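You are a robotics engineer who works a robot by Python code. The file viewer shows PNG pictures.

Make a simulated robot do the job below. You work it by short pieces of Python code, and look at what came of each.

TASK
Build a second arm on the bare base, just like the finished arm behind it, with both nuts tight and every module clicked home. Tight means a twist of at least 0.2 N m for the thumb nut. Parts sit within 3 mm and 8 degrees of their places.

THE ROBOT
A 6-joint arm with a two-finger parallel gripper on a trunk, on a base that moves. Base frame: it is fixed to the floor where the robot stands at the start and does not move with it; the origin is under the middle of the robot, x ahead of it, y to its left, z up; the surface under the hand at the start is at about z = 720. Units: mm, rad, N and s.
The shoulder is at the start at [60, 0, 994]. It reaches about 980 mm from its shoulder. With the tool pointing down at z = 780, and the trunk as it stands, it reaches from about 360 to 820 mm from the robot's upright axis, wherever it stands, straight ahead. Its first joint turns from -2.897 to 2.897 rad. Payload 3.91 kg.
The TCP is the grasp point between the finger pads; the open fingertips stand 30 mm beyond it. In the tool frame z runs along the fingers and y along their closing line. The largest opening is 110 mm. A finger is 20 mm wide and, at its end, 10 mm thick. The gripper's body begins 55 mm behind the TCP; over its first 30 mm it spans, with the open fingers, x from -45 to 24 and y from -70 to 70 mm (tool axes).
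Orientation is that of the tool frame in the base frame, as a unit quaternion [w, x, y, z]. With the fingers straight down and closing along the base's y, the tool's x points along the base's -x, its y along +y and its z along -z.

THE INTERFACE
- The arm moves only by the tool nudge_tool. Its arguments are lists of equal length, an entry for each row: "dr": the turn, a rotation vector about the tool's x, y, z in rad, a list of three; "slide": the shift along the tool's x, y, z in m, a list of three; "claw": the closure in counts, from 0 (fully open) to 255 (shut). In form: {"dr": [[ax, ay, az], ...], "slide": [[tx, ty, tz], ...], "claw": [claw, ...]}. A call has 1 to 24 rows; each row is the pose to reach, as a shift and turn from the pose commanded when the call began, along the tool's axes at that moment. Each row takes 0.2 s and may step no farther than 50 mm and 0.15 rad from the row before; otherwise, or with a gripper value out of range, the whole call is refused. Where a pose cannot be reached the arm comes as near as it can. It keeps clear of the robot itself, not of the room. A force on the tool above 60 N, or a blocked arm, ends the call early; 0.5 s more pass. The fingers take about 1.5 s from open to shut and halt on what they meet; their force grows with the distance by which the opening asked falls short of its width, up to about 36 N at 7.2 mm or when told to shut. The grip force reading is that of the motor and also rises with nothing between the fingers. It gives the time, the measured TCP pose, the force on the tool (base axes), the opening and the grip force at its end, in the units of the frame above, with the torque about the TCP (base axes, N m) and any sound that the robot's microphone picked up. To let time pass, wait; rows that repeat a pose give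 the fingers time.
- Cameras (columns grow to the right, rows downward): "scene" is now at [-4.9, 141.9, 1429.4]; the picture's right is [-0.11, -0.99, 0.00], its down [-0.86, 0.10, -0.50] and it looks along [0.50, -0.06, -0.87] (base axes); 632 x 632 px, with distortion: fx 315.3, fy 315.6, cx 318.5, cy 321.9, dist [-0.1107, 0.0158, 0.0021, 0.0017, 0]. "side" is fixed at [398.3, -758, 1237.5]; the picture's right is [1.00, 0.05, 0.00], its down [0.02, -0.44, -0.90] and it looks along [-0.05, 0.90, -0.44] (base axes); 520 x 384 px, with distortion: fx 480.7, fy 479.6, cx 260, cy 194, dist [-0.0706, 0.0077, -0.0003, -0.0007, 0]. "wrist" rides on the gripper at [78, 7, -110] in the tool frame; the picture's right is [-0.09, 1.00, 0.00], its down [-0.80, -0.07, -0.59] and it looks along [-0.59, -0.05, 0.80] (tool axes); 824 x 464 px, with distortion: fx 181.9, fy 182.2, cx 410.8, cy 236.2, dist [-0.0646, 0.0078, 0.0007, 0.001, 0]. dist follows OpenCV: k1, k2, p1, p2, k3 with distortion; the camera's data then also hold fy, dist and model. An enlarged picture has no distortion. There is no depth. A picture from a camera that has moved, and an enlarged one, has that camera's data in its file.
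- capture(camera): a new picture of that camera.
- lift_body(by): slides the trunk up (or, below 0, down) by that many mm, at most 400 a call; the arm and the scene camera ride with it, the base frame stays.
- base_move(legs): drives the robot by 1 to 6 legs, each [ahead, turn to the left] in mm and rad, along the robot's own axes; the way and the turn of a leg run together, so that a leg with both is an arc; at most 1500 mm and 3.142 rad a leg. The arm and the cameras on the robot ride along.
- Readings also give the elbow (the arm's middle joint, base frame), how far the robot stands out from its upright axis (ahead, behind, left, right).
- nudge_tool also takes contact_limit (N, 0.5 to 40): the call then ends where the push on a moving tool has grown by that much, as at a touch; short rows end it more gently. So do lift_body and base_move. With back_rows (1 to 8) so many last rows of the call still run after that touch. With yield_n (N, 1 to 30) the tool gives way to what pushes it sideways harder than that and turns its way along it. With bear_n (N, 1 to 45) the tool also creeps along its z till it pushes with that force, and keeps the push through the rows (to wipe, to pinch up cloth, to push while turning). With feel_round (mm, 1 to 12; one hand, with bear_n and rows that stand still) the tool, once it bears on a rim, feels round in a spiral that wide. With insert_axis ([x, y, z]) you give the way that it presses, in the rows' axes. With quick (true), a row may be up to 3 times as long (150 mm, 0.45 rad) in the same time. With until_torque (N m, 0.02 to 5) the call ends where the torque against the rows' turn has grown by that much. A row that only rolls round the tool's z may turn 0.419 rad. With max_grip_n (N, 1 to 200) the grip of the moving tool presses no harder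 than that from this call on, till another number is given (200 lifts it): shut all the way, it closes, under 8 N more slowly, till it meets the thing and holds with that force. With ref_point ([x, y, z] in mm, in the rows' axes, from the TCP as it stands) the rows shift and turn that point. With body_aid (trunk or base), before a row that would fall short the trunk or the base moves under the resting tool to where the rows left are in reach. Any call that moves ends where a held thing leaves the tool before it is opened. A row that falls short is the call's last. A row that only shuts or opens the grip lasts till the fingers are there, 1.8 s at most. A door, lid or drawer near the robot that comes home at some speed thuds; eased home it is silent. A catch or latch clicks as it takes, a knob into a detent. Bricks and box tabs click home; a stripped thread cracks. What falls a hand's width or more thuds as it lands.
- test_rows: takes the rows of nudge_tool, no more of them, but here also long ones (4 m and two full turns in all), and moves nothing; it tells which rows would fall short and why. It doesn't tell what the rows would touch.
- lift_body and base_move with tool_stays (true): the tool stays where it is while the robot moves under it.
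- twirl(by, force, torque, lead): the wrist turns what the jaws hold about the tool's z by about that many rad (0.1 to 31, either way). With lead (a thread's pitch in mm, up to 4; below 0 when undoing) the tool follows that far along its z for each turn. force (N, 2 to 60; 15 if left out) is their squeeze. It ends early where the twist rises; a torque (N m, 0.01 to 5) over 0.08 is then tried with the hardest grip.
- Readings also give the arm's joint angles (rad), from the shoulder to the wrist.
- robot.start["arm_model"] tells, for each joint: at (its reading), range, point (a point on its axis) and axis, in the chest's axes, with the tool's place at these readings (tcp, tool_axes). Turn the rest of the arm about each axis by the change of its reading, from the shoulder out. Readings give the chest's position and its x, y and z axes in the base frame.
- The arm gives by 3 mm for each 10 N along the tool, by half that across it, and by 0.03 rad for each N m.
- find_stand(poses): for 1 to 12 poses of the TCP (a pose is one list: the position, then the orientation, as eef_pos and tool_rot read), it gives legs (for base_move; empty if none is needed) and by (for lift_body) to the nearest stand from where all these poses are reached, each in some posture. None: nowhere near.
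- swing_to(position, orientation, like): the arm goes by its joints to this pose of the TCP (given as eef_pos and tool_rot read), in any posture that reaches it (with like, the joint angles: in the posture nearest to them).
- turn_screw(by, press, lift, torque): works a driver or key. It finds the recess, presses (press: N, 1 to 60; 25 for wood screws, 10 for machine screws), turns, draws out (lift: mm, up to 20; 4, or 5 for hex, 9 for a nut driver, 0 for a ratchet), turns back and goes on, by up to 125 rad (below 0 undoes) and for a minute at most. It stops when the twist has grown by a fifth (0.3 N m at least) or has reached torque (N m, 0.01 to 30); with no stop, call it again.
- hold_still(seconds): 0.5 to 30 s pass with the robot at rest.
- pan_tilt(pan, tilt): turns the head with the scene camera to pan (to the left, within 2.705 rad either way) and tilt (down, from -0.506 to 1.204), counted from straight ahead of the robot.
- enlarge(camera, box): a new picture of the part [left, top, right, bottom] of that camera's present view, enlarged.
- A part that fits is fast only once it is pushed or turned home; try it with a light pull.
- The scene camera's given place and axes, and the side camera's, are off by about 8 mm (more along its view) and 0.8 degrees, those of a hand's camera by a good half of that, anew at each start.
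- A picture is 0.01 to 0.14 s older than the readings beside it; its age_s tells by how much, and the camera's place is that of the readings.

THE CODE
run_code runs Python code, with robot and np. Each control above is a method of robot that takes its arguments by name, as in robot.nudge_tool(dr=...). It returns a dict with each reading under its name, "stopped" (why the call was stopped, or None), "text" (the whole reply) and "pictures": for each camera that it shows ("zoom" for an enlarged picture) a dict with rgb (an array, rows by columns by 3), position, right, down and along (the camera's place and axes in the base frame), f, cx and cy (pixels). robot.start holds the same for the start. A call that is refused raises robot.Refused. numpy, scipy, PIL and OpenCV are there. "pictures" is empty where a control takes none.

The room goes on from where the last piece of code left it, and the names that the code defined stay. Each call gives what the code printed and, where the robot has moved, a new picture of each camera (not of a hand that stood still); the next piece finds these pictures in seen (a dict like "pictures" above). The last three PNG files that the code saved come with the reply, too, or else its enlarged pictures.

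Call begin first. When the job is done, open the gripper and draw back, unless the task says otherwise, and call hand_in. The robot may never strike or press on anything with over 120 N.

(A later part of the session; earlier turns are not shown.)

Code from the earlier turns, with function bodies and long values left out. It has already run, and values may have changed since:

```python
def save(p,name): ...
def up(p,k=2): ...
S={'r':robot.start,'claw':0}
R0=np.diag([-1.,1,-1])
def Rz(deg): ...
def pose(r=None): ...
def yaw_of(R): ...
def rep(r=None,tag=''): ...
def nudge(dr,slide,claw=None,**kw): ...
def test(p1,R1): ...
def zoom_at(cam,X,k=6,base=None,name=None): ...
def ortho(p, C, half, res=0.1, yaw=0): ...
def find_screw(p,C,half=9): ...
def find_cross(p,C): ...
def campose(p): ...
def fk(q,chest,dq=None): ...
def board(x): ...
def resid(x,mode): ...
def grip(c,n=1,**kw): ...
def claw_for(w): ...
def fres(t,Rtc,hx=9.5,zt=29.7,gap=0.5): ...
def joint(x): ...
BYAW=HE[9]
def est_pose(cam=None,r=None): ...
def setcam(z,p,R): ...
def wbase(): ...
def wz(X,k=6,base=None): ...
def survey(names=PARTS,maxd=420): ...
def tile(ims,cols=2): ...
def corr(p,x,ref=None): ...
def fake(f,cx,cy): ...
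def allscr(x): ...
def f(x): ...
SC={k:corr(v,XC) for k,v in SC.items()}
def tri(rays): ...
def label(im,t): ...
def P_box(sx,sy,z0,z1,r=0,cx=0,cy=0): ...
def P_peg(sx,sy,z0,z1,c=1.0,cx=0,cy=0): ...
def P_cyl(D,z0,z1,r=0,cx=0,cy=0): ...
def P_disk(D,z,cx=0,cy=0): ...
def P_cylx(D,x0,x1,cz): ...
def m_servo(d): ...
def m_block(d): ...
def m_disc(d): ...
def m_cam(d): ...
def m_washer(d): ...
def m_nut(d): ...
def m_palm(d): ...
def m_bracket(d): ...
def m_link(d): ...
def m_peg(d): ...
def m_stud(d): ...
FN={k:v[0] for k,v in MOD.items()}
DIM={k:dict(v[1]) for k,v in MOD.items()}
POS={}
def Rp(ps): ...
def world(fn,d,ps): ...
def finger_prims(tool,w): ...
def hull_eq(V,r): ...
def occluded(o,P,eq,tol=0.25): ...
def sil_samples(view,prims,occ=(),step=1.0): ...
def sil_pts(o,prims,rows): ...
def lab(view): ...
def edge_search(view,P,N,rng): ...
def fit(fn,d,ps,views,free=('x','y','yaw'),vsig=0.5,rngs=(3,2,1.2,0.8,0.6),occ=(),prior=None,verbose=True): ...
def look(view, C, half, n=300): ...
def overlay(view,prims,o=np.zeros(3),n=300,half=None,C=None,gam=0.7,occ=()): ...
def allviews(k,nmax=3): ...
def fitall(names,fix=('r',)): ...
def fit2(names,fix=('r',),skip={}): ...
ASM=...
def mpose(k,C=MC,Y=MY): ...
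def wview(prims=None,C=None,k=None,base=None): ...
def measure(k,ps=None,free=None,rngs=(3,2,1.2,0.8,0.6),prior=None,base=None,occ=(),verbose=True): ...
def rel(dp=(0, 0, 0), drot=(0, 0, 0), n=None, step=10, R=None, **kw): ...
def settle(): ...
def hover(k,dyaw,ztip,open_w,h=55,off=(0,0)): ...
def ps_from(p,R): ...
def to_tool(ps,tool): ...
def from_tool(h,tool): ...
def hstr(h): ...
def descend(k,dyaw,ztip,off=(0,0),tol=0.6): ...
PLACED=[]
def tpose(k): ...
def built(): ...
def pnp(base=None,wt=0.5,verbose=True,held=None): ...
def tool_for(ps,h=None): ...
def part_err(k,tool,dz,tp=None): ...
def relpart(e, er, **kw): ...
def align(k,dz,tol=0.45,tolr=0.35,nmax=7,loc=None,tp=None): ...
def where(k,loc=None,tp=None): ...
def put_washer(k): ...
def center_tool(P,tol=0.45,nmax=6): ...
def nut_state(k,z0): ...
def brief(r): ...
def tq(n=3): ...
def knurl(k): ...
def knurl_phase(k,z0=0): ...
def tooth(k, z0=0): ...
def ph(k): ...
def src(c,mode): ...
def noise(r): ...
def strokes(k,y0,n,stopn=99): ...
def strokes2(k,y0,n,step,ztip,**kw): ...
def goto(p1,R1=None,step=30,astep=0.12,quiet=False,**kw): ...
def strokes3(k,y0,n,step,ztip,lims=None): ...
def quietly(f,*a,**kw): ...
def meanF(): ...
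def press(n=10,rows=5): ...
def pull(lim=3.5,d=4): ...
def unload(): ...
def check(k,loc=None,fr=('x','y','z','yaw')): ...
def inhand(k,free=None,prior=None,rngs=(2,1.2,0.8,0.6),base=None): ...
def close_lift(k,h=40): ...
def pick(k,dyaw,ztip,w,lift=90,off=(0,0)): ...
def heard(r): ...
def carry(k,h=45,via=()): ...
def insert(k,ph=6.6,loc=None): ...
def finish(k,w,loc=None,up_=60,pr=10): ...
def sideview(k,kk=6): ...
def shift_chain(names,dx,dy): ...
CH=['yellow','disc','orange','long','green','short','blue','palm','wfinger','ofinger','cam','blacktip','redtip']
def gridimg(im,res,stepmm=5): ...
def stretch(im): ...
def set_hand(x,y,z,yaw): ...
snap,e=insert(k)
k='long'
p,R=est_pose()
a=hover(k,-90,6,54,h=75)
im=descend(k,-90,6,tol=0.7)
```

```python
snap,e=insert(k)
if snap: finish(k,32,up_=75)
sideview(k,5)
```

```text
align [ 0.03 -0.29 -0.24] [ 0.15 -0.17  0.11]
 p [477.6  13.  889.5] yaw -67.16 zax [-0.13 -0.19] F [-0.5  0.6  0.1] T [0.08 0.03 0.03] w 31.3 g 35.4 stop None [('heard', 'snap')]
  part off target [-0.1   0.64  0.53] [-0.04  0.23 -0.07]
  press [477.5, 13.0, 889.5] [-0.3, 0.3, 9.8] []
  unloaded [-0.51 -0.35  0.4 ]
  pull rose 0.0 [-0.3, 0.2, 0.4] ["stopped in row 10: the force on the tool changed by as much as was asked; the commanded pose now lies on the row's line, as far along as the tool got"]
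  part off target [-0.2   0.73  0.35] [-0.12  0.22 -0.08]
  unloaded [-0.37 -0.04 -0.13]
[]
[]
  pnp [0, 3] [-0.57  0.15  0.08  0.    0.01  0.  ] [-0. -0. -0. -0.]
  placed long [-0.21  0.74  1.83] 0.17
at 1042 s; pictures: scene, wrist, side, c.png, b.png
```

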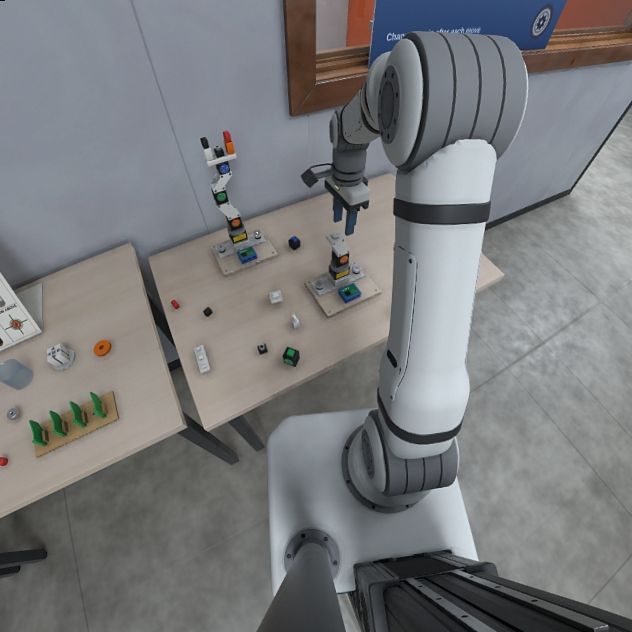

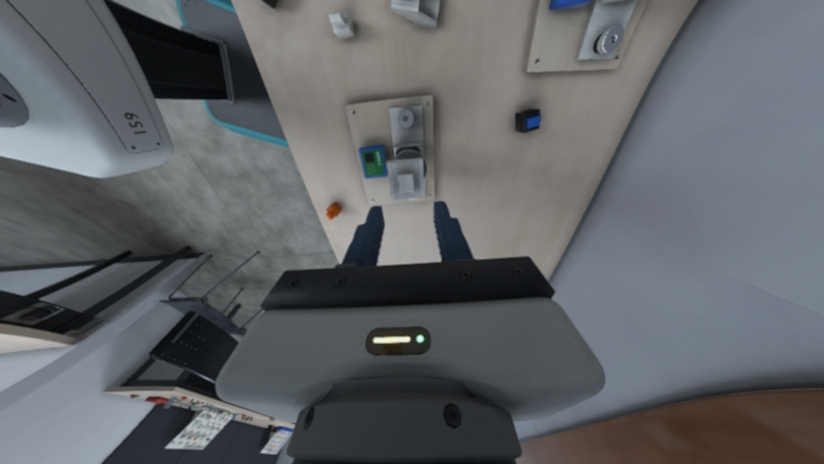

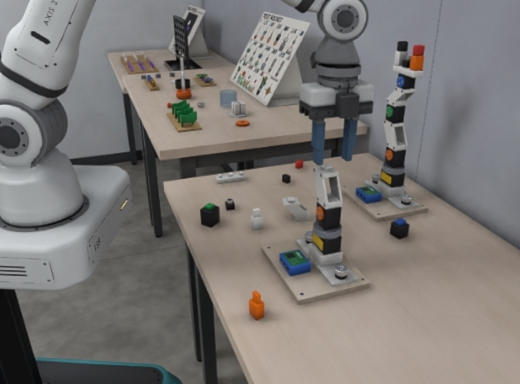

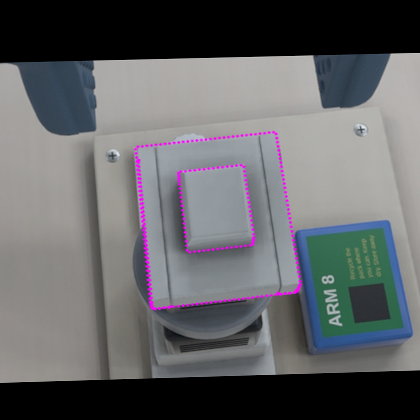

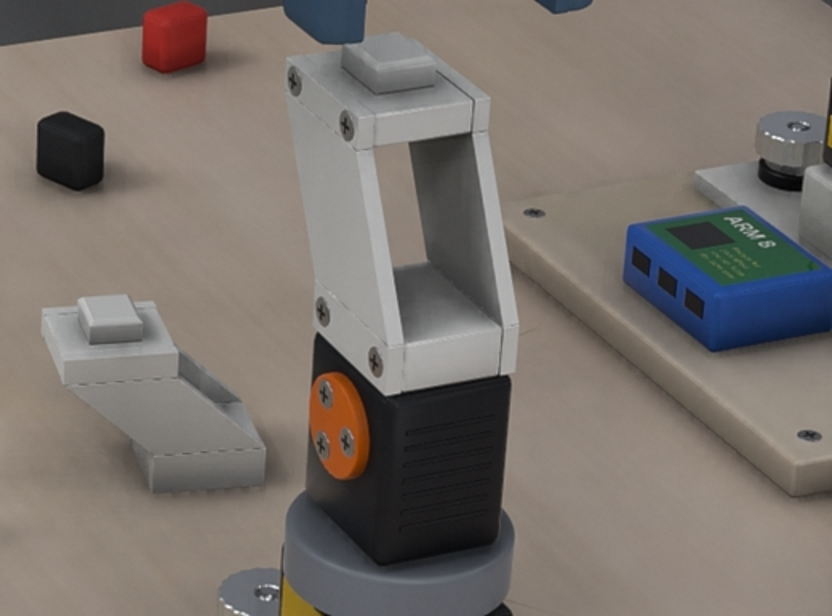

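```python
def tower_top(): return max(V[:,2].max()+r for V,r in built())
def safe_z(held=True): return tower_top()+25+(S['hand'][0][2] if held else 30)
def leave(P,y,z=None):
    p,R=est_pose(); z=z or max(p[2],safe_z(False))
    if p[2]<z-3: goto([p[0],p[1],z],quiet=True)
    goto([P[0],P[1],z],y,quiet=True); goto(P,y,quiet=True)
def bring(k,parent,h=45,ph=6.6,fr=('x','y','yaw')):
    tp=tpose(k); tp[2]+=h; P,R=tool_for(tp); P=P-R[:,0]*15
    z=max(P[2],safe_z()); p,_=est_pose()
    if p[2]<z-3: goto([p[0],p[1],z],quiet=True)
    goto([P[0],P[1],z],R,quiet=True); goto(P,R,quiet=True); settle(); a=inhand(k)
    tool=pnp(held=k); b=setcam(wbase(),*tool)
    occ=world(FN[k],DIM[k],from_tool(S['hand'],tool))+sum([world(FN[j],DIM[j],tpose(j)) for j in PLACED if j!=parent],[])
    ps,v,im=measure(parent,tpose(parent),free=list(fr),base=b,rngs=(1.5,1,0.6),occ=occ,verbose=False)
    o=Rz(BYAW).T@(ps[:3]-tpose(parent)[:3]); print('  parent off',o,round(ps[3]-BYAW,2))
    if np.abs(o).max()<1.6: shift_chain(CH,o[0],o[1])
    save(tile([a,im]),'d.png'); return o
k='green'; DIM[k]['H']=39.5; DIM[k]['ph']=6.9
leave([260,170,880],-28)
pick(k,0,8,33,lift=100)
goto([300,140,990],0,quiet=True)
bring(k,'long')
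snap,e=insert(k)
if snap: finish(k,33)
sideview(k)
```

```text
p [237.6 163.7 813.3] yaw -28.49 zax [0.39 0.14] F [ 0.7  0.1 -0.2] T [ 0.03  0.02 -0.03] w 53.5 g 0.0 stop None []
 pose [236.76 165.37 720.   -28.65   0.     0.  ] {} med [0.13] sd {'x': 0.06, 'y': 0.06, 'yaw': 0.33}
 pose [236.74 164.89 720.01 -29.15   0.     0.  ] {} med [0.13] sd {'x': 0.07, 'y': 0.06, 'z': 0.05, 'yaw': 0.32}
  err [-0.03 -0.44 -2.72] -0.68
 pose [237.25 165.05 720.01 -29.16   0.     0.  ] {} med [0.13] sd {'x': 0.07, 'y': 0.06, 'z': 0.05, 'yaw': 0.31}
  err [-0.5  -0.43  0.59] 0.04
closed p [237.7 164.2 758.1] yaw -29.18 zax [-0.17 -0.19] F [-0.2 -0.4  0.1] T [-0.01  0.01  0.02] w 33.4 g 35.9 stop None []
  inhand xyz [-0.21 -0.01 37.88] yaw -0.68 tilt 0.18 0.01
lifted p [237.3 165.5 858.4] yaw -29.18 zax [-0.17 -0.19] F [ 0.5  0.8 -1.2] T [-0.02  0.02 -0.01] w 33.3 g 36.6 stop None []
  inhand xyz [-0.27 -0.09 37.88] yaw -0.04 tilt 0.18 0.01
  inhand xyz [-0.34 -0.03 37.88] yaw -0.22 tilt 0.18 0.01
  pnp [0, 1, 2, 3] [ 0.01 -0.36  0.7  -0.09  0.01  0.01] [-0.03 -0.09  0.18  0.14 -0.12 -0.19 -0.02  0.13]
  parent off [ 0.08 -0.18  0.  ] -0.23
  align [-14.93   0.21 -35.74] [ 0.2  -0.34 -0.2 ]
  align [-0.66 -0.45 -1.2 ] [-0.23 -0.15  0.3 ]
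  align [-1.13  0.   -0.44] [-0.09  0.17 -0.1 ]
  align [-0.34 -0.37 -0.71] [-0.12  0.11  0.03]
  align [-0.18  0.36 -0.07] [ 0.2  -0.11  0.05]
 p [469.8  32.7 948.8] yaw 23.43 zax [-0.09 -0.14] F [-0.4  2.2  2.9] T [0.16 0.05 0.01] w 33.3 g 35.9 stop None [('heard', 'snap')]
  part off target [0.09 0.04 0.69] [-0.05  0.13 -0.02]
  press [469.5, 32.7, 948.8] [-1.1, 2.3, 9.4] []
  unloaded [-0.11 -0.41  0.58]
  pull rose 0.2 [0.0, -0.5, -2.5] ["stopped in row 7: the force on the tool changed by as much as was asked; the commanded pose now lies on the row's line, as far along as the tool got"]
  part off target [ 0.35 -0.04  0.68] [-0.09  0.24 -0.08]
  unloaded [-0.67 -0.22 -0.12]
[]
[]
  pnp [0, 2, 3] [-0.13 -1.01  0.21 -0.06  0.01 -0.02] [ 0.04 -0.08 -0.07 -0.03  0.02  0.09]
  placed green [-0.86 -0.01  2.35] -0.28
at 1078 s; pictures: scene, wrist, side, d.png, c.png, b.png
```

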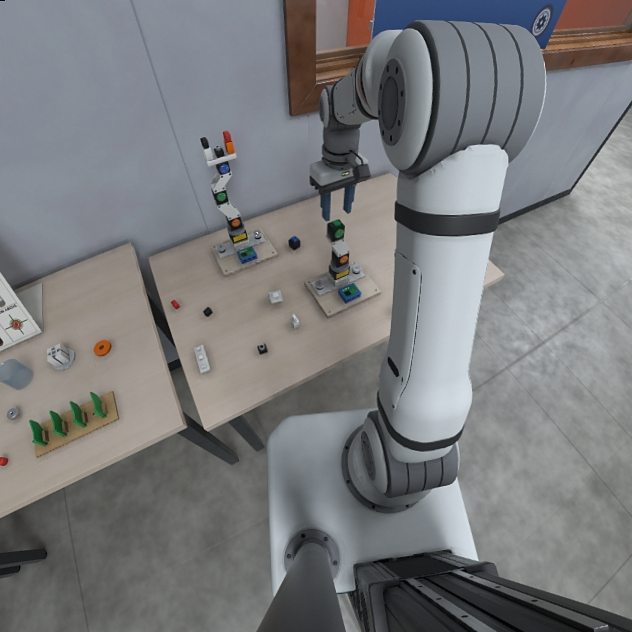

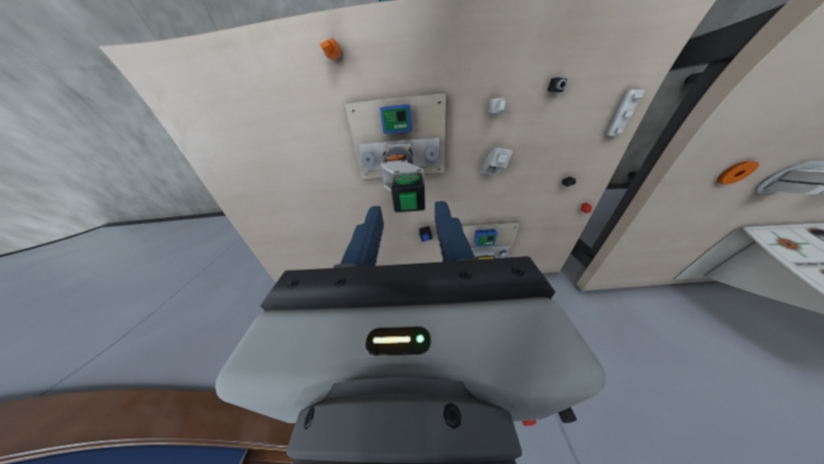

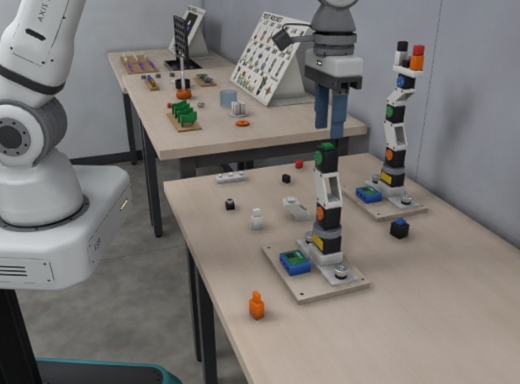

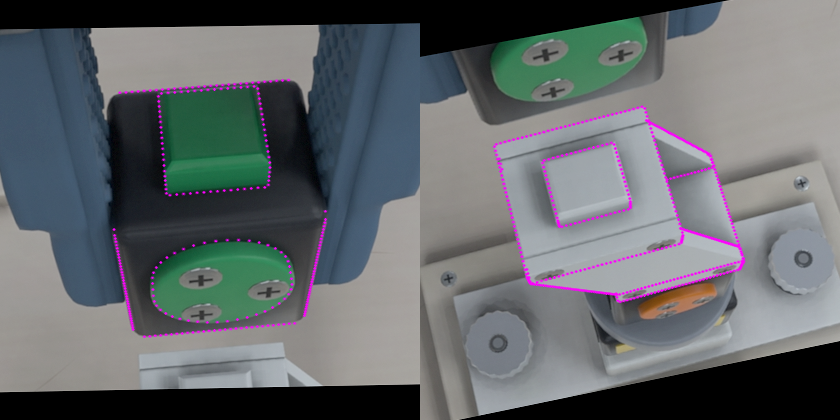

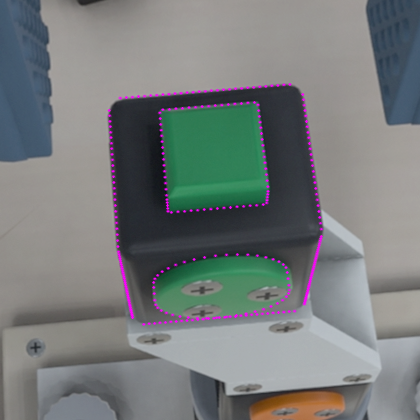

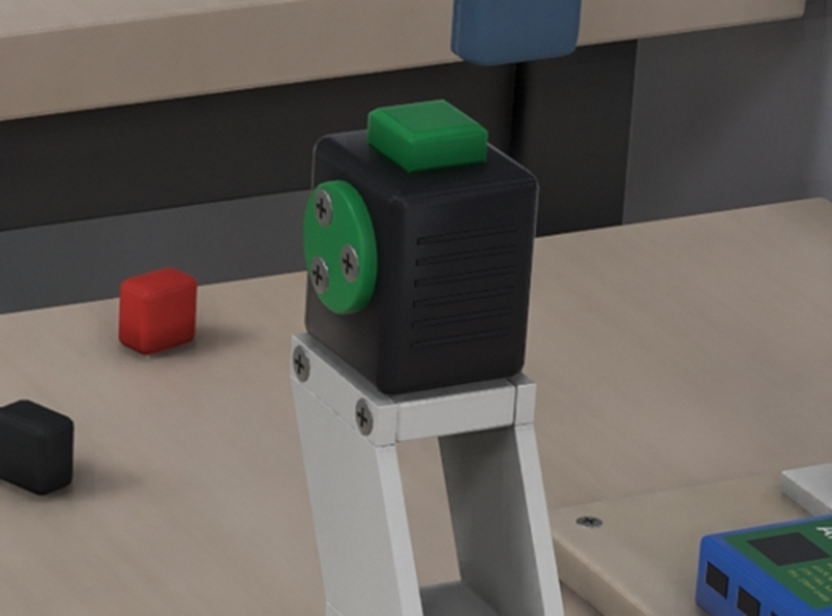

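```python
for j in CH[5:]: ASM[j]=(ASM[j][0],ASM[j][1],ASM[j][2]+0.5)
ASM['green']=(ASM['green'][0],ASM['green'][1],ASM['green'][2]+0.6)
k='short'; DIM[k]['H']=43.6; DIM[k]['ph']=6.9
leave([438,205,900],11.5)
a=hover(k,90,5,54,h=65,off=(0,-3))
im=descend(k,90,5,off=(0,-3),tol=0.6); assert im is not None
save(tile([a,im]+close_lift(k,100),4),'a.png')
assert 29<S['r']['width']<34
bring(k,'green')
snap,e=insert(k)
if snap: finish(k,32,up_=70)
sideview(k)
```

```text
p [435.6 201.6 819.3] yaw 11.59 zax [-0.11 -0.01] F [ 0.5  0.2 -0.6] T [ 0.03 -0.02  0.02] w 54.4 g 0.2 stop None []
 pose [438.3  202.42 720.   -78.64   0.     0.  ] {} med [0.08] sd {'x': 0.05, 'y': 0.05, 'yaw': 0.11}
 pose [438.08 201.95 719.98 -78.63   0.     0.  ] {} med [0.17] sd {'x': 0.07, 'y': 0.07, 'z': 0.05, 'yaw': 0.15}
  err [ 0.12 -0.48 -2.5 ] 0.16
 pose [438.9  201.74 719.98 -78.54   0.     0.  ] {} med [0.14] sd {'x': 0.07, 'y': 0.07, 'z': 0.05, 'yaw': 0.15}
  err [ 0.38  0.47 -0.37] 0.26
closed p [436.5 200.5 755.8] yaw 11.59 zax [-0.11 -0.01] F [-0.3  0.7 -0.1] T [-0.01  0.    0.01] w 31.4 g 36.3 stop None []
  inhand xyz [-3.32 -0.19 35.48] yaw -90.24 tilt 0.08 0.01
lifted p [435.7 200.9 856. ] yaw 11.59 zax [-0.11 -0.01] F [ 0.4  0.1 -0.4] T [0.01 0.   0.01] w 31.4 g 36.3 stop None []
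  inhand xyz [-3.31 -0.15 35.48] yaw -90.22 tilt 0.08 0.01
  inhand xyz [-3.35 -0.1  35.48] yaw -90.19 tilt 0.08 0.01
  pnp [1, 2, 3] [ 0.47 -0.69  0.12  0.01 -0.02 -0.06] [-0.05 -0.15 -0.06  0.16  0.13 -0.02]
  parent off [ 1.08 -0.28  0.  ] -3.18
  align [  0.28 -14.9  -35.42] [ 0.01 -0.09  0.37]
  align [ 0.5  -0.64  0.51] [-0.03 -0.14 -0.08]
  align [ 0.47 -0.82  0.27] [-0.02 -0.14 -0.09]
  align [-0.53 -0.44 -0.55] [ 0.02 -0.11 -0.12]
  align [ 0.72  0.12 -0.22] [-0.   -0.13 -0.1 ]
  align [-0.49 -0.12  0.24] [-0.01 -0.11 -0.12]
  align [-0.09 -0.01 -0.03] [ 0.03 -0.12 -0.11]
 p [471.6  29.6 986.9] yaw 113.41 zax [-0.13 -0.19] F [-0.1 -0.2  3.1] T [ 0.01  0.03 -0.03] w 31.4 g 36.5 stop None [('heard', 'snap')]
  part off target [0.21 0.07 0.59] [-0.01  0.13  0.1 ]
  press [471.2, 29.8, 986.9] [-0.4, 0.8, 8.5] []
  unloaded [-0.34  0.36  0.21]
  pull rose 0.3 [-0.3, 0.2, 0.2] ["stopped in row 9: the force on the tool changed by as much as was asked; the commanded pose now lies on the row's line, as far along as the tool got"]
  part off target [ 0.05 -0.11  0.61] [ 0.05  0.03 -0.1 ]
  unloaded [-0.73 -0.1   0.45]
[]
[]
  pnp [1, 2, 3] [ 0.78  0.78  0.12  0.01 -0.08  0.01] [-0.29 -0.22  0.05  0.4   0.26 -0.21]
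  placed short [-0.65  0.57  0.41] 0.09
at 1115 s; pictures: scene, wrist, side, d.png, c.png, b.png
```

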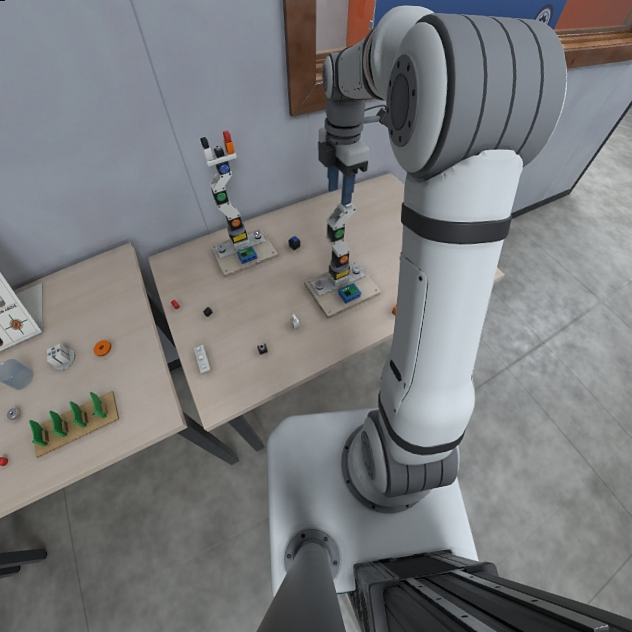

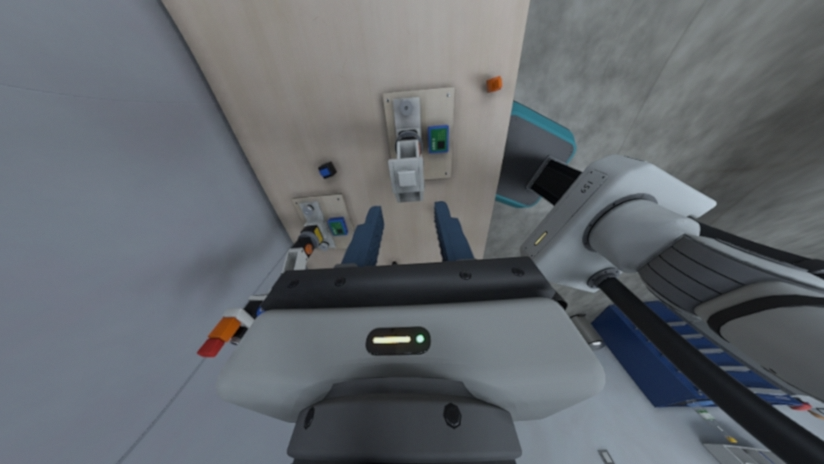

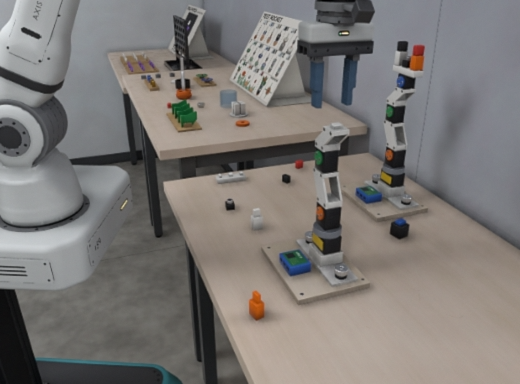

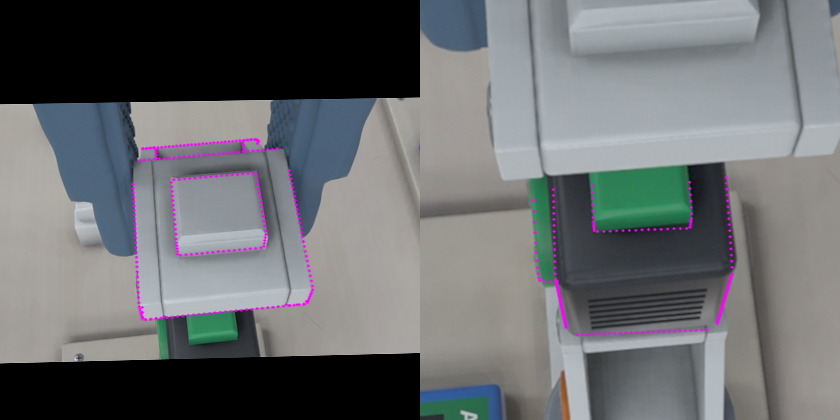

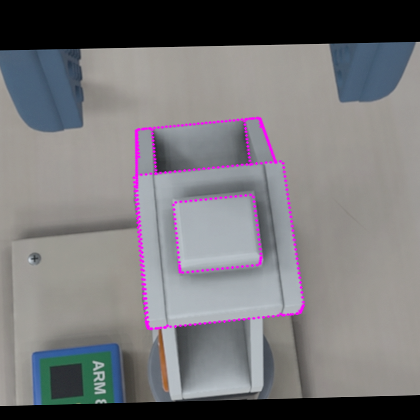

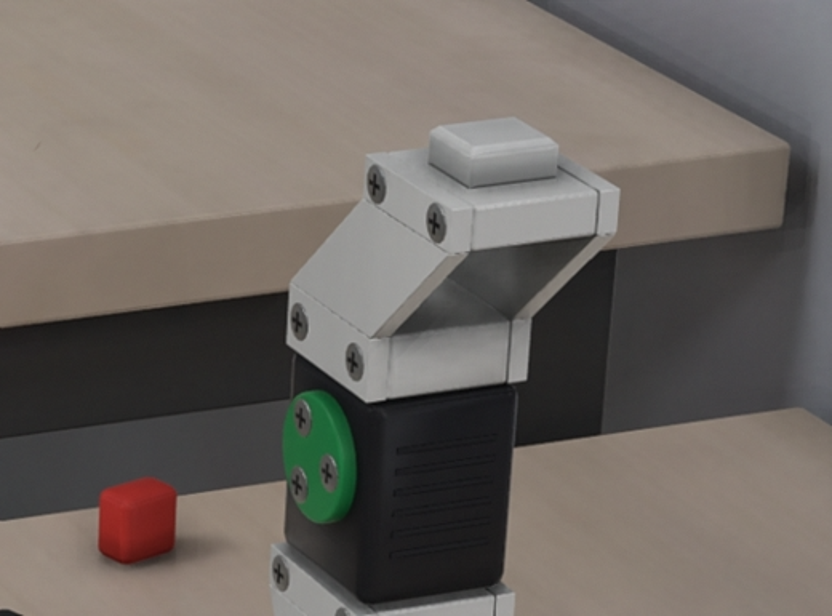

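```python
p,R=est_pose(); goto([p[0],p[1],1075],quiet=True)
goto([470,10,1075],23,quiet=True)
r=robot.lift_body(by=100,tool_stays=True); S['r']=r; rep(); print(noise(r))
goto([470,10,1075],-144.4,quiet=True); print(S['r']['joint angles'])
goto([642,134,1060],-144.4,step=20); goto([642,134,880],-144.4,step=15); print(S['r']['elbow'],S['r']['joint angles'])
```

```text
p [ 470.5    8.5 1075. ] yaw 22.84 zax [0. 0.] F [-0.6 -0.3 -0.1] T [ 0.03 -0.03  0.01] w 44.5 g 0.0 stop None []
[]
[-0.019, 0.377, 0.0, 1.766, 0.003, 1.002, 2.538]
 p [ 641.7  133.9 1061.5] yaw -144.25 zax [ 0.25 -0.04] F [0.  1.  0.1] T [ 0.   -0.02  0.01] w 44.5 g 0.0 stop None []
 p [642.9 132.9 880.2] yaw -144.25 zax [0.22 0.07] F [ 0.3 -0.2  0.5] T [0.   0.05 0.  ] w 44.5 g 0.0 stop None []
[316.5, 67.4, 1255.0] [-0.192, 1.059, 0.0, 1.086, -0.002, 0.991, 2.709]
at 1133 s; pictures: scene, wrist, side
```

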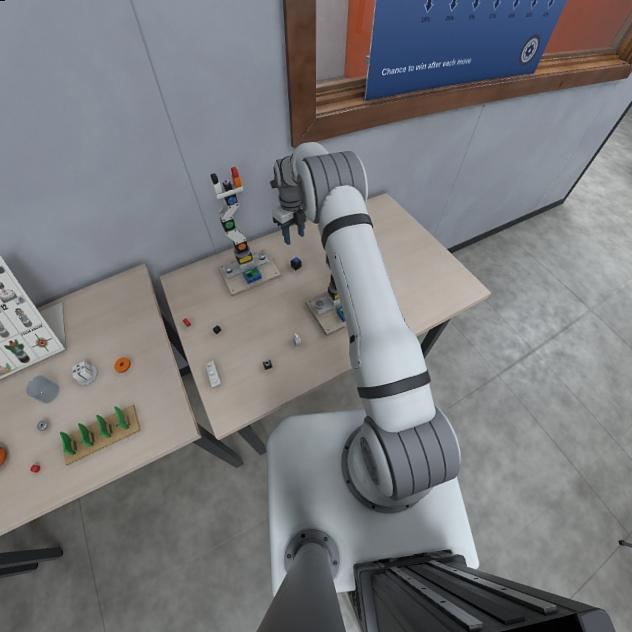

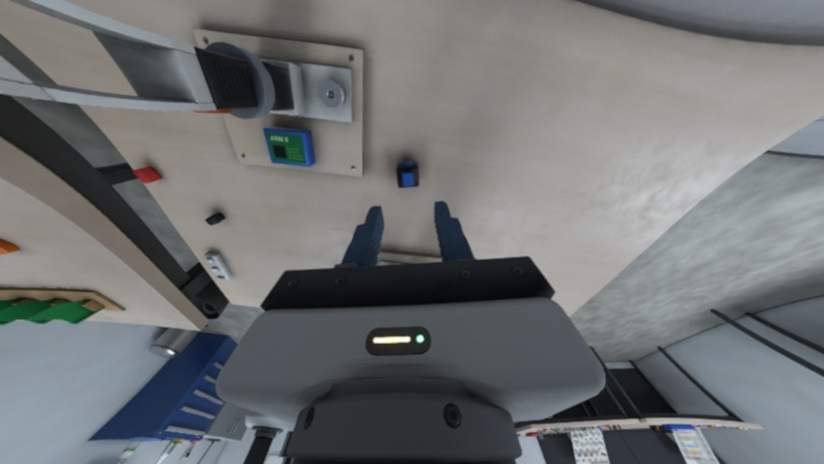

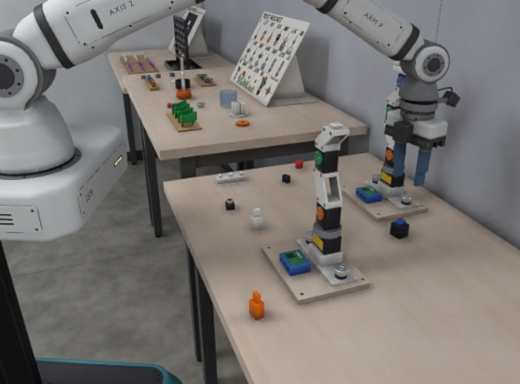

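```python
k='blue'; DIM[k]['H']=29.6; DIM[k]['ph']=6.9
a=hover(k,0,5,49)
im=descend(k,0,5,tol=0.7); assert im is not None
s0=robot.capture(camera='side')['pictures']['side']
save(tile([a,im]+close_lift(k,100),4),'a.png'); save(up(s0,1.5),'b.png')
```

```text
p [642.1 133.8 811.1] yaw -144.47 zax [-0.22 -0.07] F [ 0.6  0.3 -0.4] T [-0.05  0.02 -0.02] w 49.3 g 0.0 stop None []
 pose [ 640.68  134.47  720.   -144.53    0.      0.  ] {} med [0.12] sd {'x': 0.08, 'y': 0.06, 'yaw': 0.38}
 pose [ 641.15  133.91  720.   -144.44    0.      0.  ] {} med [0.11] sd {'x': 0.09, 'y': 0.07, 'z': 0.05, 'yaw': 0.36}
  err [ 1.21  0.54 -3.05] 0.06
 pose [ 640.82  133.3   720.   -144.42    0.      0.  ] {} med [0.12] sd {'x': 0.08, 'y': 0.07, 'z': 0.05, 'yaw': 0.37}
  err [-0.89 -0.56 -0.12] 0.1
 pose [ 640.84  133.6   720.   -144.35    0.      0.  ] {} med [0.11] sd {'x': 0.08, 'y': 0.06, 'z': 0.05, 'yaw': 0.37}
  err [-0.31 -0.29 -0.33] 0.17
closed p [641.7 133.1 756.4] yaw -144.47 zax [-0.33 -0.1 ] F [ 1.   0.8 -0.5] T [-0.01  0.01 -0.02] w 29.2 g 36.2 stop None []
  inhand xyz [-0.6  -0.28 35.45] yaw 0.53 tilt 0.16 0.32
lifted p [640.3 133.6 854.8] yaw -144.47 zax [-0.33 -0.1 ] F [-0.2 -1.6 -0.6] T [-0.03 -0.02  0.02] w 29.1 g 36.2 stop None []
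  inhand xyz [-0.59 -0.15 35.45] yaw 0.28 tilt 0.16 0.32
at 1144 s; pictures: scene, wrist, side, a.png, b.png
```

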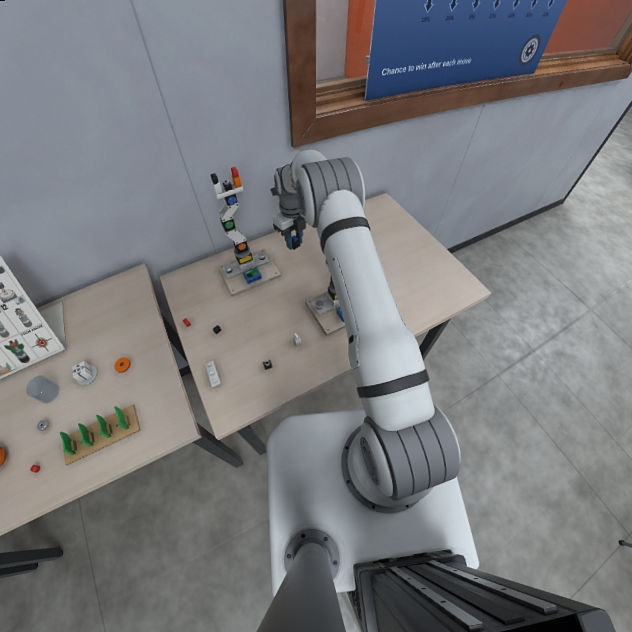

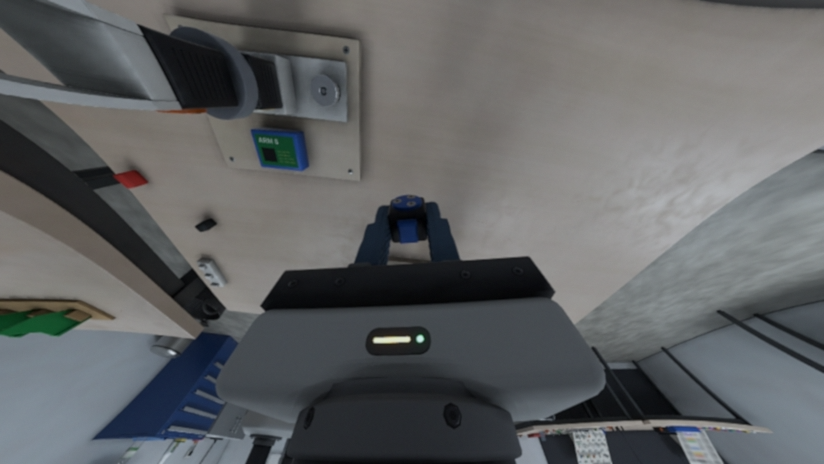

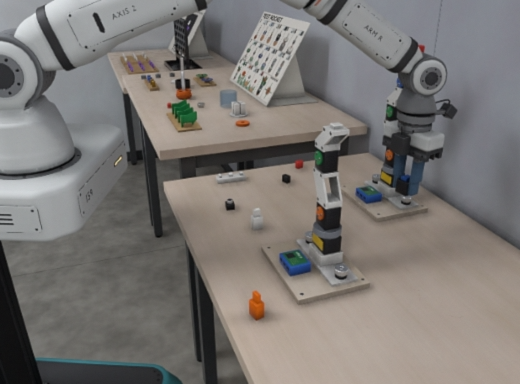

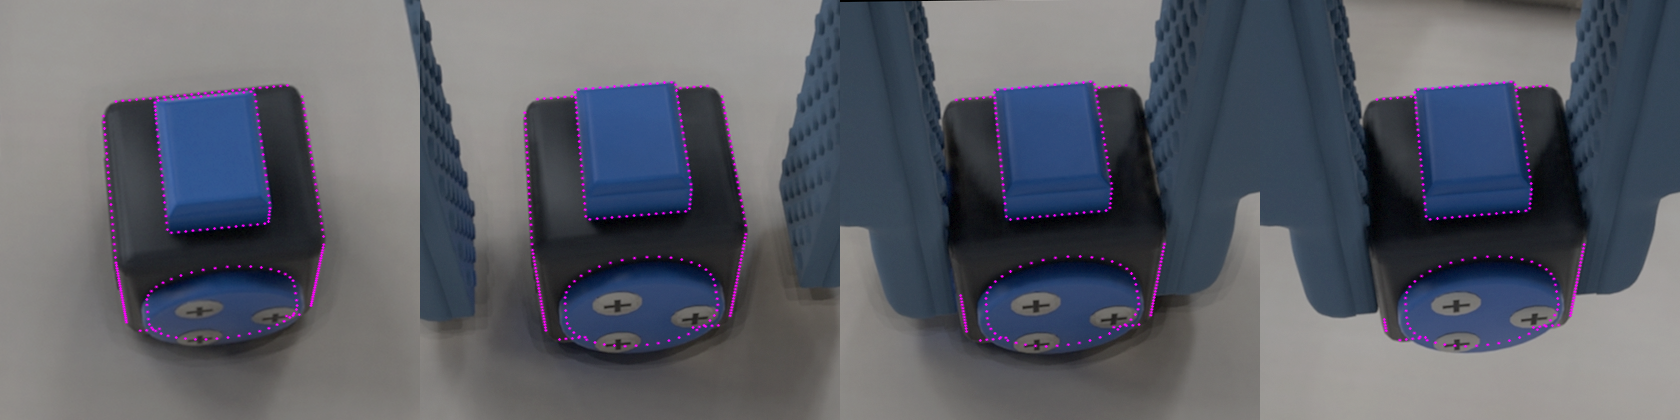

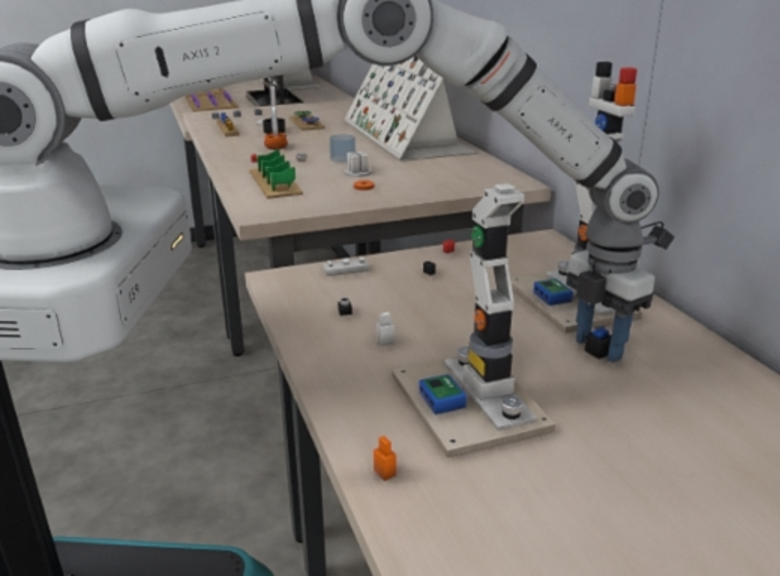

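```python
DIM['blue'].update(hD=23.2,hz=12.8)
goto([641,133,1080],-144.4,step=20,quiet=True); goto([490,15,1080],-144.4,step=20,quiet=True); goto([490,15,1080],23,quiet=True)
shift_chain(CH,-0.7,0.2)
bring(k,'short')
snap,e=insert(k)
if snap: finish(k,29.5)
sideview(k)
```

```text
inhand xyz [-0.45 -0.17 35.45] yaw -0.03 tilt 0.16 0.32
  pnp [1, 2, 3] [ 0.57 -0.33  0.45 -0.03 -0.   -0.01] [ 0.17  0.01 -0.15 -0.1  -0.01  0.09]
  parent off [-0.36 -0.03  0.  ] 0.12
  align [-15.39   1.17 -36.46] [0.21 0.08 0.47]
  align [-0.82 -1.03 -0.15] [0.02 0.18 0.11]
  align [-0.22  0.02 -0.05] [0.04 0.2  0.13]
 p [ 478.5    7.9 1030. ] yaw 23.07 zax [0.34 0.07] F [ 0.  -0.4  1.5] T [ 0.02  0.04 -0.04] w 29.1 g 36.1 stop None [('heard', 'snap')]
  part off target [-0.04 -0.67 -0.35] [ 0.08 -0.08 -0.16]
  press [478.4, 7.9, 1030.0] [0.5, 0.5, 9.6] []
  unloaded [-0.22  0.01  0.89]
  pull rose 0.3 [-0.2, -0.5, -0.2] ["stopped in row 8: the force on the tool changed by as much as was asked; the commanded pose now lies on the row's line, as far along as the tool got"]
  part off target [-0.03 -0.46 -0.28] [ 0.03 -0.08 -0.14]
  unloaded [-0.32 -0.28  0.07]
[]
[]
  pnp [1, 2, 3] [ 0.57 -0.57  0.47 -0.04 -0.01 -0.06] [ 0.25  0.07 -0.18 -0.23 -0.05  0.17]
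  placed blue [-0.54 -0.02  1.92] -0.12
at 1173 s; pictures: scene, wrist, side, d.png, c.png, b.png
```

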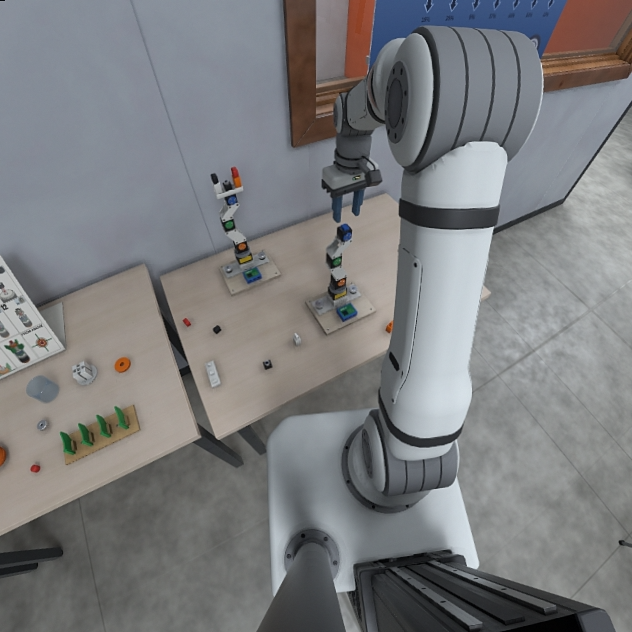

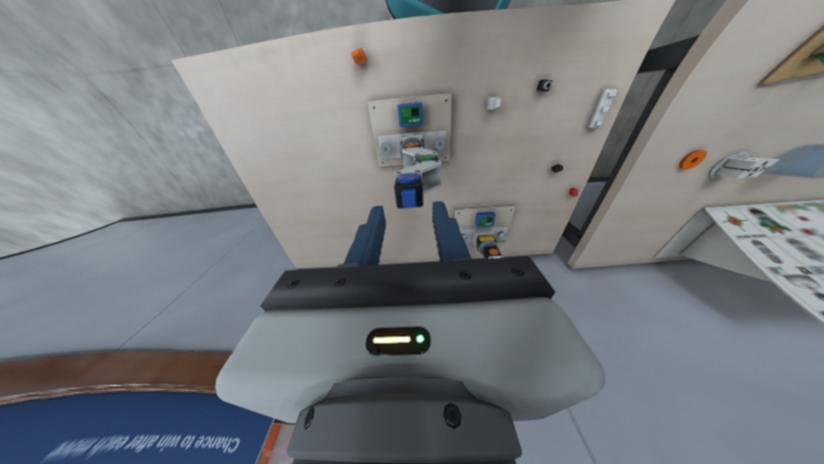

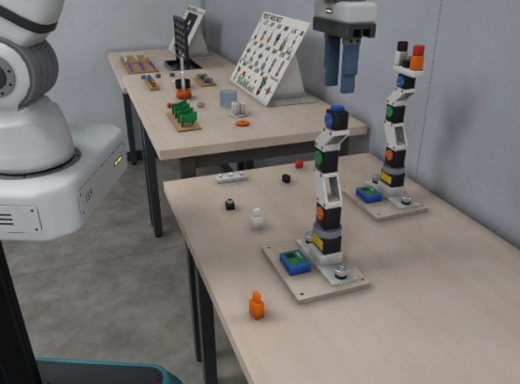

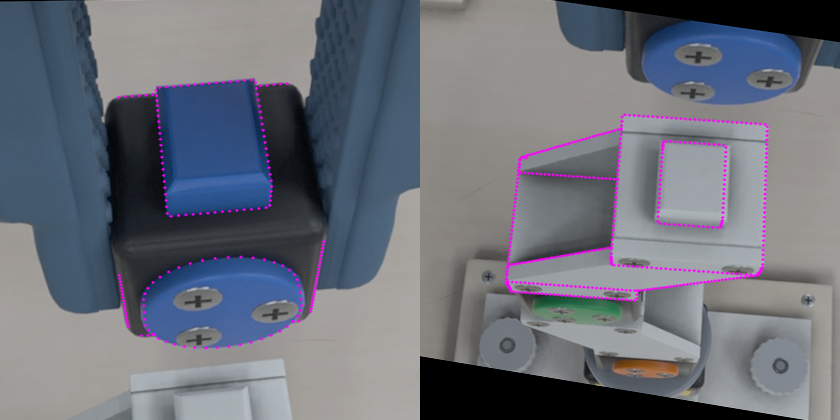

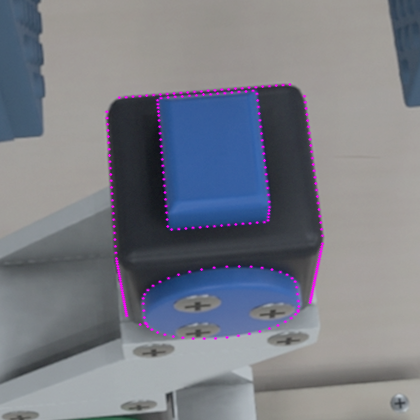

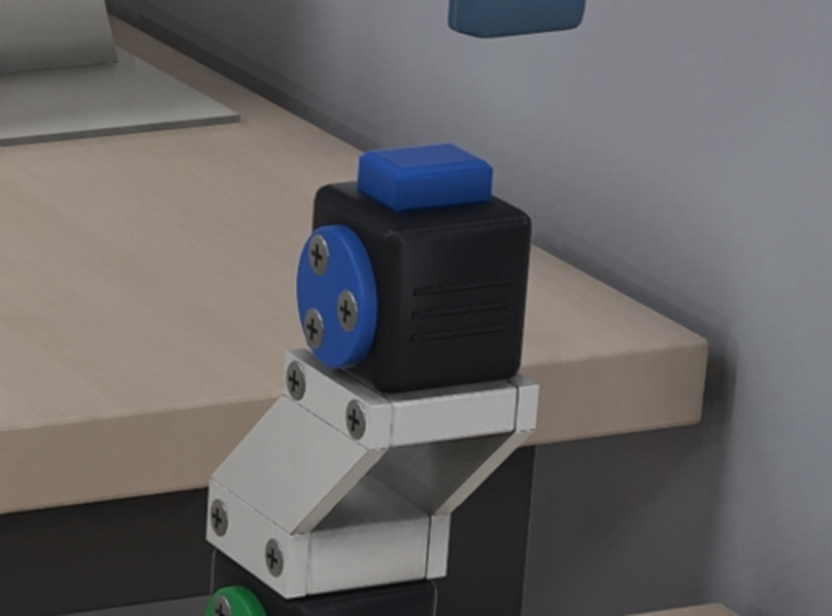

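```python
k='palm'
leave([270,330,900],60)
vs=[]
for P,y in (([260,400,810],109.2),([300,410,810],19),([250,420,800],150)):
    goto(P,y,quiet=True); settle(); v=wview(world(FN[k],DIM[k],POS[k])); v['sig']=0.5; vs.append(v)
DIM[k]['ph']=6.8; DIM[k]['H']=13.5
vv=vs+[SC[k]]
d,ps,vo=fit(FN[k],DIM[k],POS[k],vv,['x','y','yaw'],rngs=(2,1.2,0.8))
d,ps,vo=fit(FN[k],d,ps,vv,['x','y','yaw']+[a for a in d if a not in ('r','ph')],rngs=(1.2,0.8,0.6))
save(tile([overlay(v,world(FN[k],d,ps),o,n=520) for v,o in zip(vs,vo)],3),'a.png')
```

```text
pose [257.78 395.73 720.   109.14   0.     0.  ] {} med [0.24, 0.16, 0.1, 0.17] sd {'x': 0.28, 'y': 0.28, 'yaw': 0.08}
 pose [257.94 395.21 720.   109.06   0.     0.  ] {'sx': 25.8, 'sy': 75.8, 'H': 12.9, 'px0': 13.7, 'py0': 5.8, 'oy0': 28.0, 'px1': 11.5, 'py1': 9.7, 'oy1': 0.1, 'px2': 9.3, 'py2': 8.7, 'oy2': -27.9} med [0.06, 0.06, 0.05, 0.13] sd {'x': 0.28, 'y': 0.28, 'yaw': 0.06}
at 1189 s; pictures: scene, wrist, side, a.png
```

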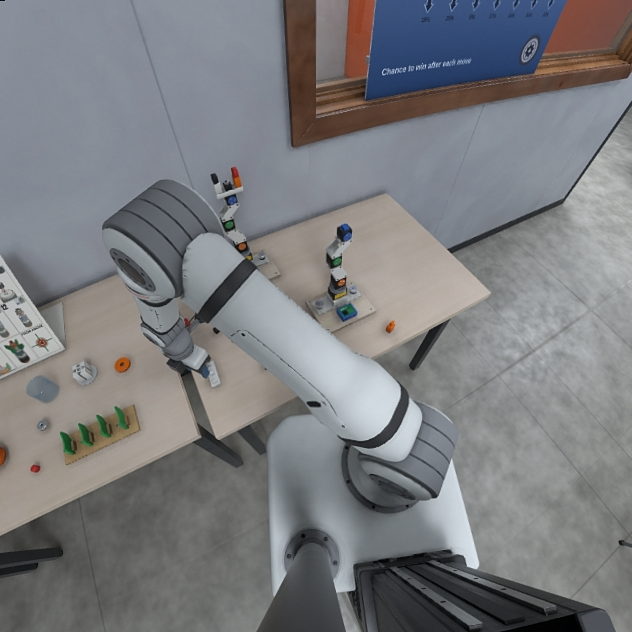

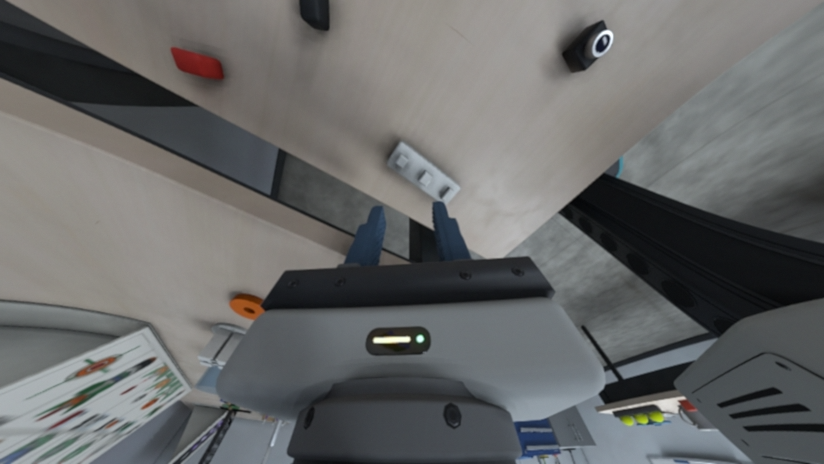

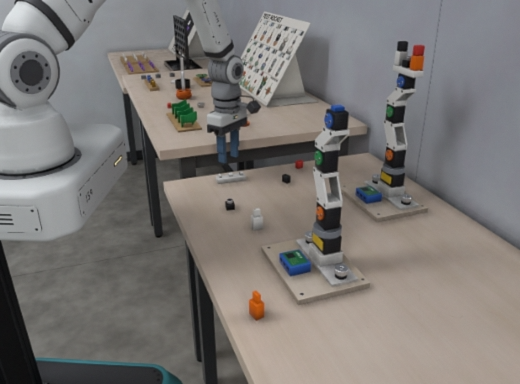

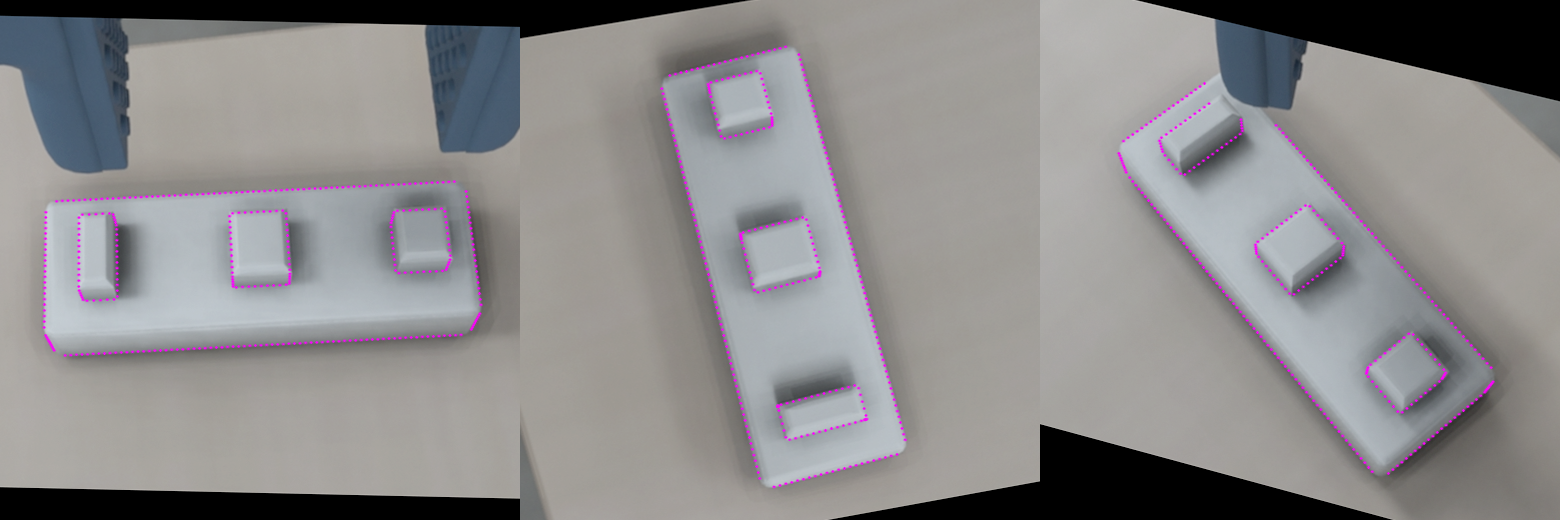

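```python
DIM[k]=d; POS[k]=ps; DIM[k]['H']=13.2
pick(k,0,2.5,76,lift=100)
goto([300,250,1100],60,quiet=True)
bring(k,'blue')
snap,e=insert(k)
if snap: finish(k,76)
sideview(k)
```

```text
p [257.3 393.5 807.3] yaw 109.12 zax [-0.09  0.07] F [-0.3 -0.7 -0.1] T [-0.02  0.   -0.03] w 96.0 g 0.0 stop None []
 pose [257.73 394.44 720.   109.14   0.     0.  ] {} med [0.08] sd {'x': 0.06, 'y': 0.04, 'yaw': 0.12}
 pose [258.61 394.71 719.99 109.07   0.     0.  ] {} med [0.06] sd {'x': 0.06, 'y': 0.05, 'z': 0.05, 'yaw': 0.12}
  err [ 0.31  0.8  -2.48] -0.02
 pose [258.2  394.45 719.99 109.01   0.     0.  ] {} med [0.06] sd {'x': 0.06, 'y': 0.05, 'z': 0.05, 'yaw': 0.13}
  err [ 0.12 -0.3   0.47] -0.05
closed p [258.4 395.3 752.3] yaw 109.54 zax [-0.16 -0.03] F [ 0.2 -0.5 -0.1] T [0.01 0.   0.  ] w 75.3 g 35.7 stop None []
  inhand xyz [ 0.33 -0.17 32.04] yaw -0.22 tilt -0.07 0.06
lifted p [258.2 393.5 854.2] yaw 109.54 zax [-0.16 -0.03] F [-0.7 -0.2 -0.2] T [0. 0. 0.] w 75.3 g 35.8 stop None []
  inhand xyz [ 0.32 -0.18 32.04] yaw -0.27 tilt -0.07 0.06
  inhand xyz [ 0.39 -0.24 32.04] yaw -0.25 tilt -0.07 0.06
  pnp [1, 2, 3] [ 0.36 -0.35  0.25 -0.05 -0.01  0.02] [ 0.29  0.1  -0.18 -0.23 -0.09  0.14]
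  parent off [0.23 0.07 0.  ] 0.08
  align [-14.29   0.59 -36.21] [ 0.29 -0.06  0.03]
  align [-1.31  0.33  0.05] [ 0.23 -0.06  0.  ]
  align [ 0.2   0.58 -0.09] [ 0.26 -0.04 -0.01]
  align [ 0.42 -0.83 -0.79] [ 0.29 -0.01  0.03]
  align [-0.26 -0.91  0.01] [-0.14  0.17  0.05]
  align [ 0.12 -0.15  0.55] [-0.14  0.19 -0.01]
 p [ 480.1    9.  1058.5] yaw 23.43 zax [0.07 0.25] F [-0.4 -1.3  2.6] T [-0.11  0.06 -0.02] w 75.3 g 35.7 stop None [('heard', 'snap')]
  part off target [-0.12 -0.44  0.76] [ 0.05 -0.08  0.  ]
  press [480.1, 8.8, 1058.4] [-1.6, -0.3, 9.7] []
  unloaded [-0.22 -0.39  0.59]
  pull rose 0.4 [-0.6, 0.0, -0.1] ["stopped in row 9: the force on the tool changed by as much as was asked; the commanded pose now lies on the row's line, as far along as the tool got"]
  part off target [-0.24 -1.16  0.69] [ 0.19 -0.11 -0.02]
  unloaded [0.09 0.22 0.1 ]
[]
[]
  pnp [2, 3] [ 0.6  -1.34  0.09 -0.05 -0.02 -0.07] [-0.01 -0.04  0.    0.04]
  placed palm [-0.38 -0.62  0.68] -0.04
at 1224 s; pictures: scene, wrist, side, d.png, c.png, b.png
```

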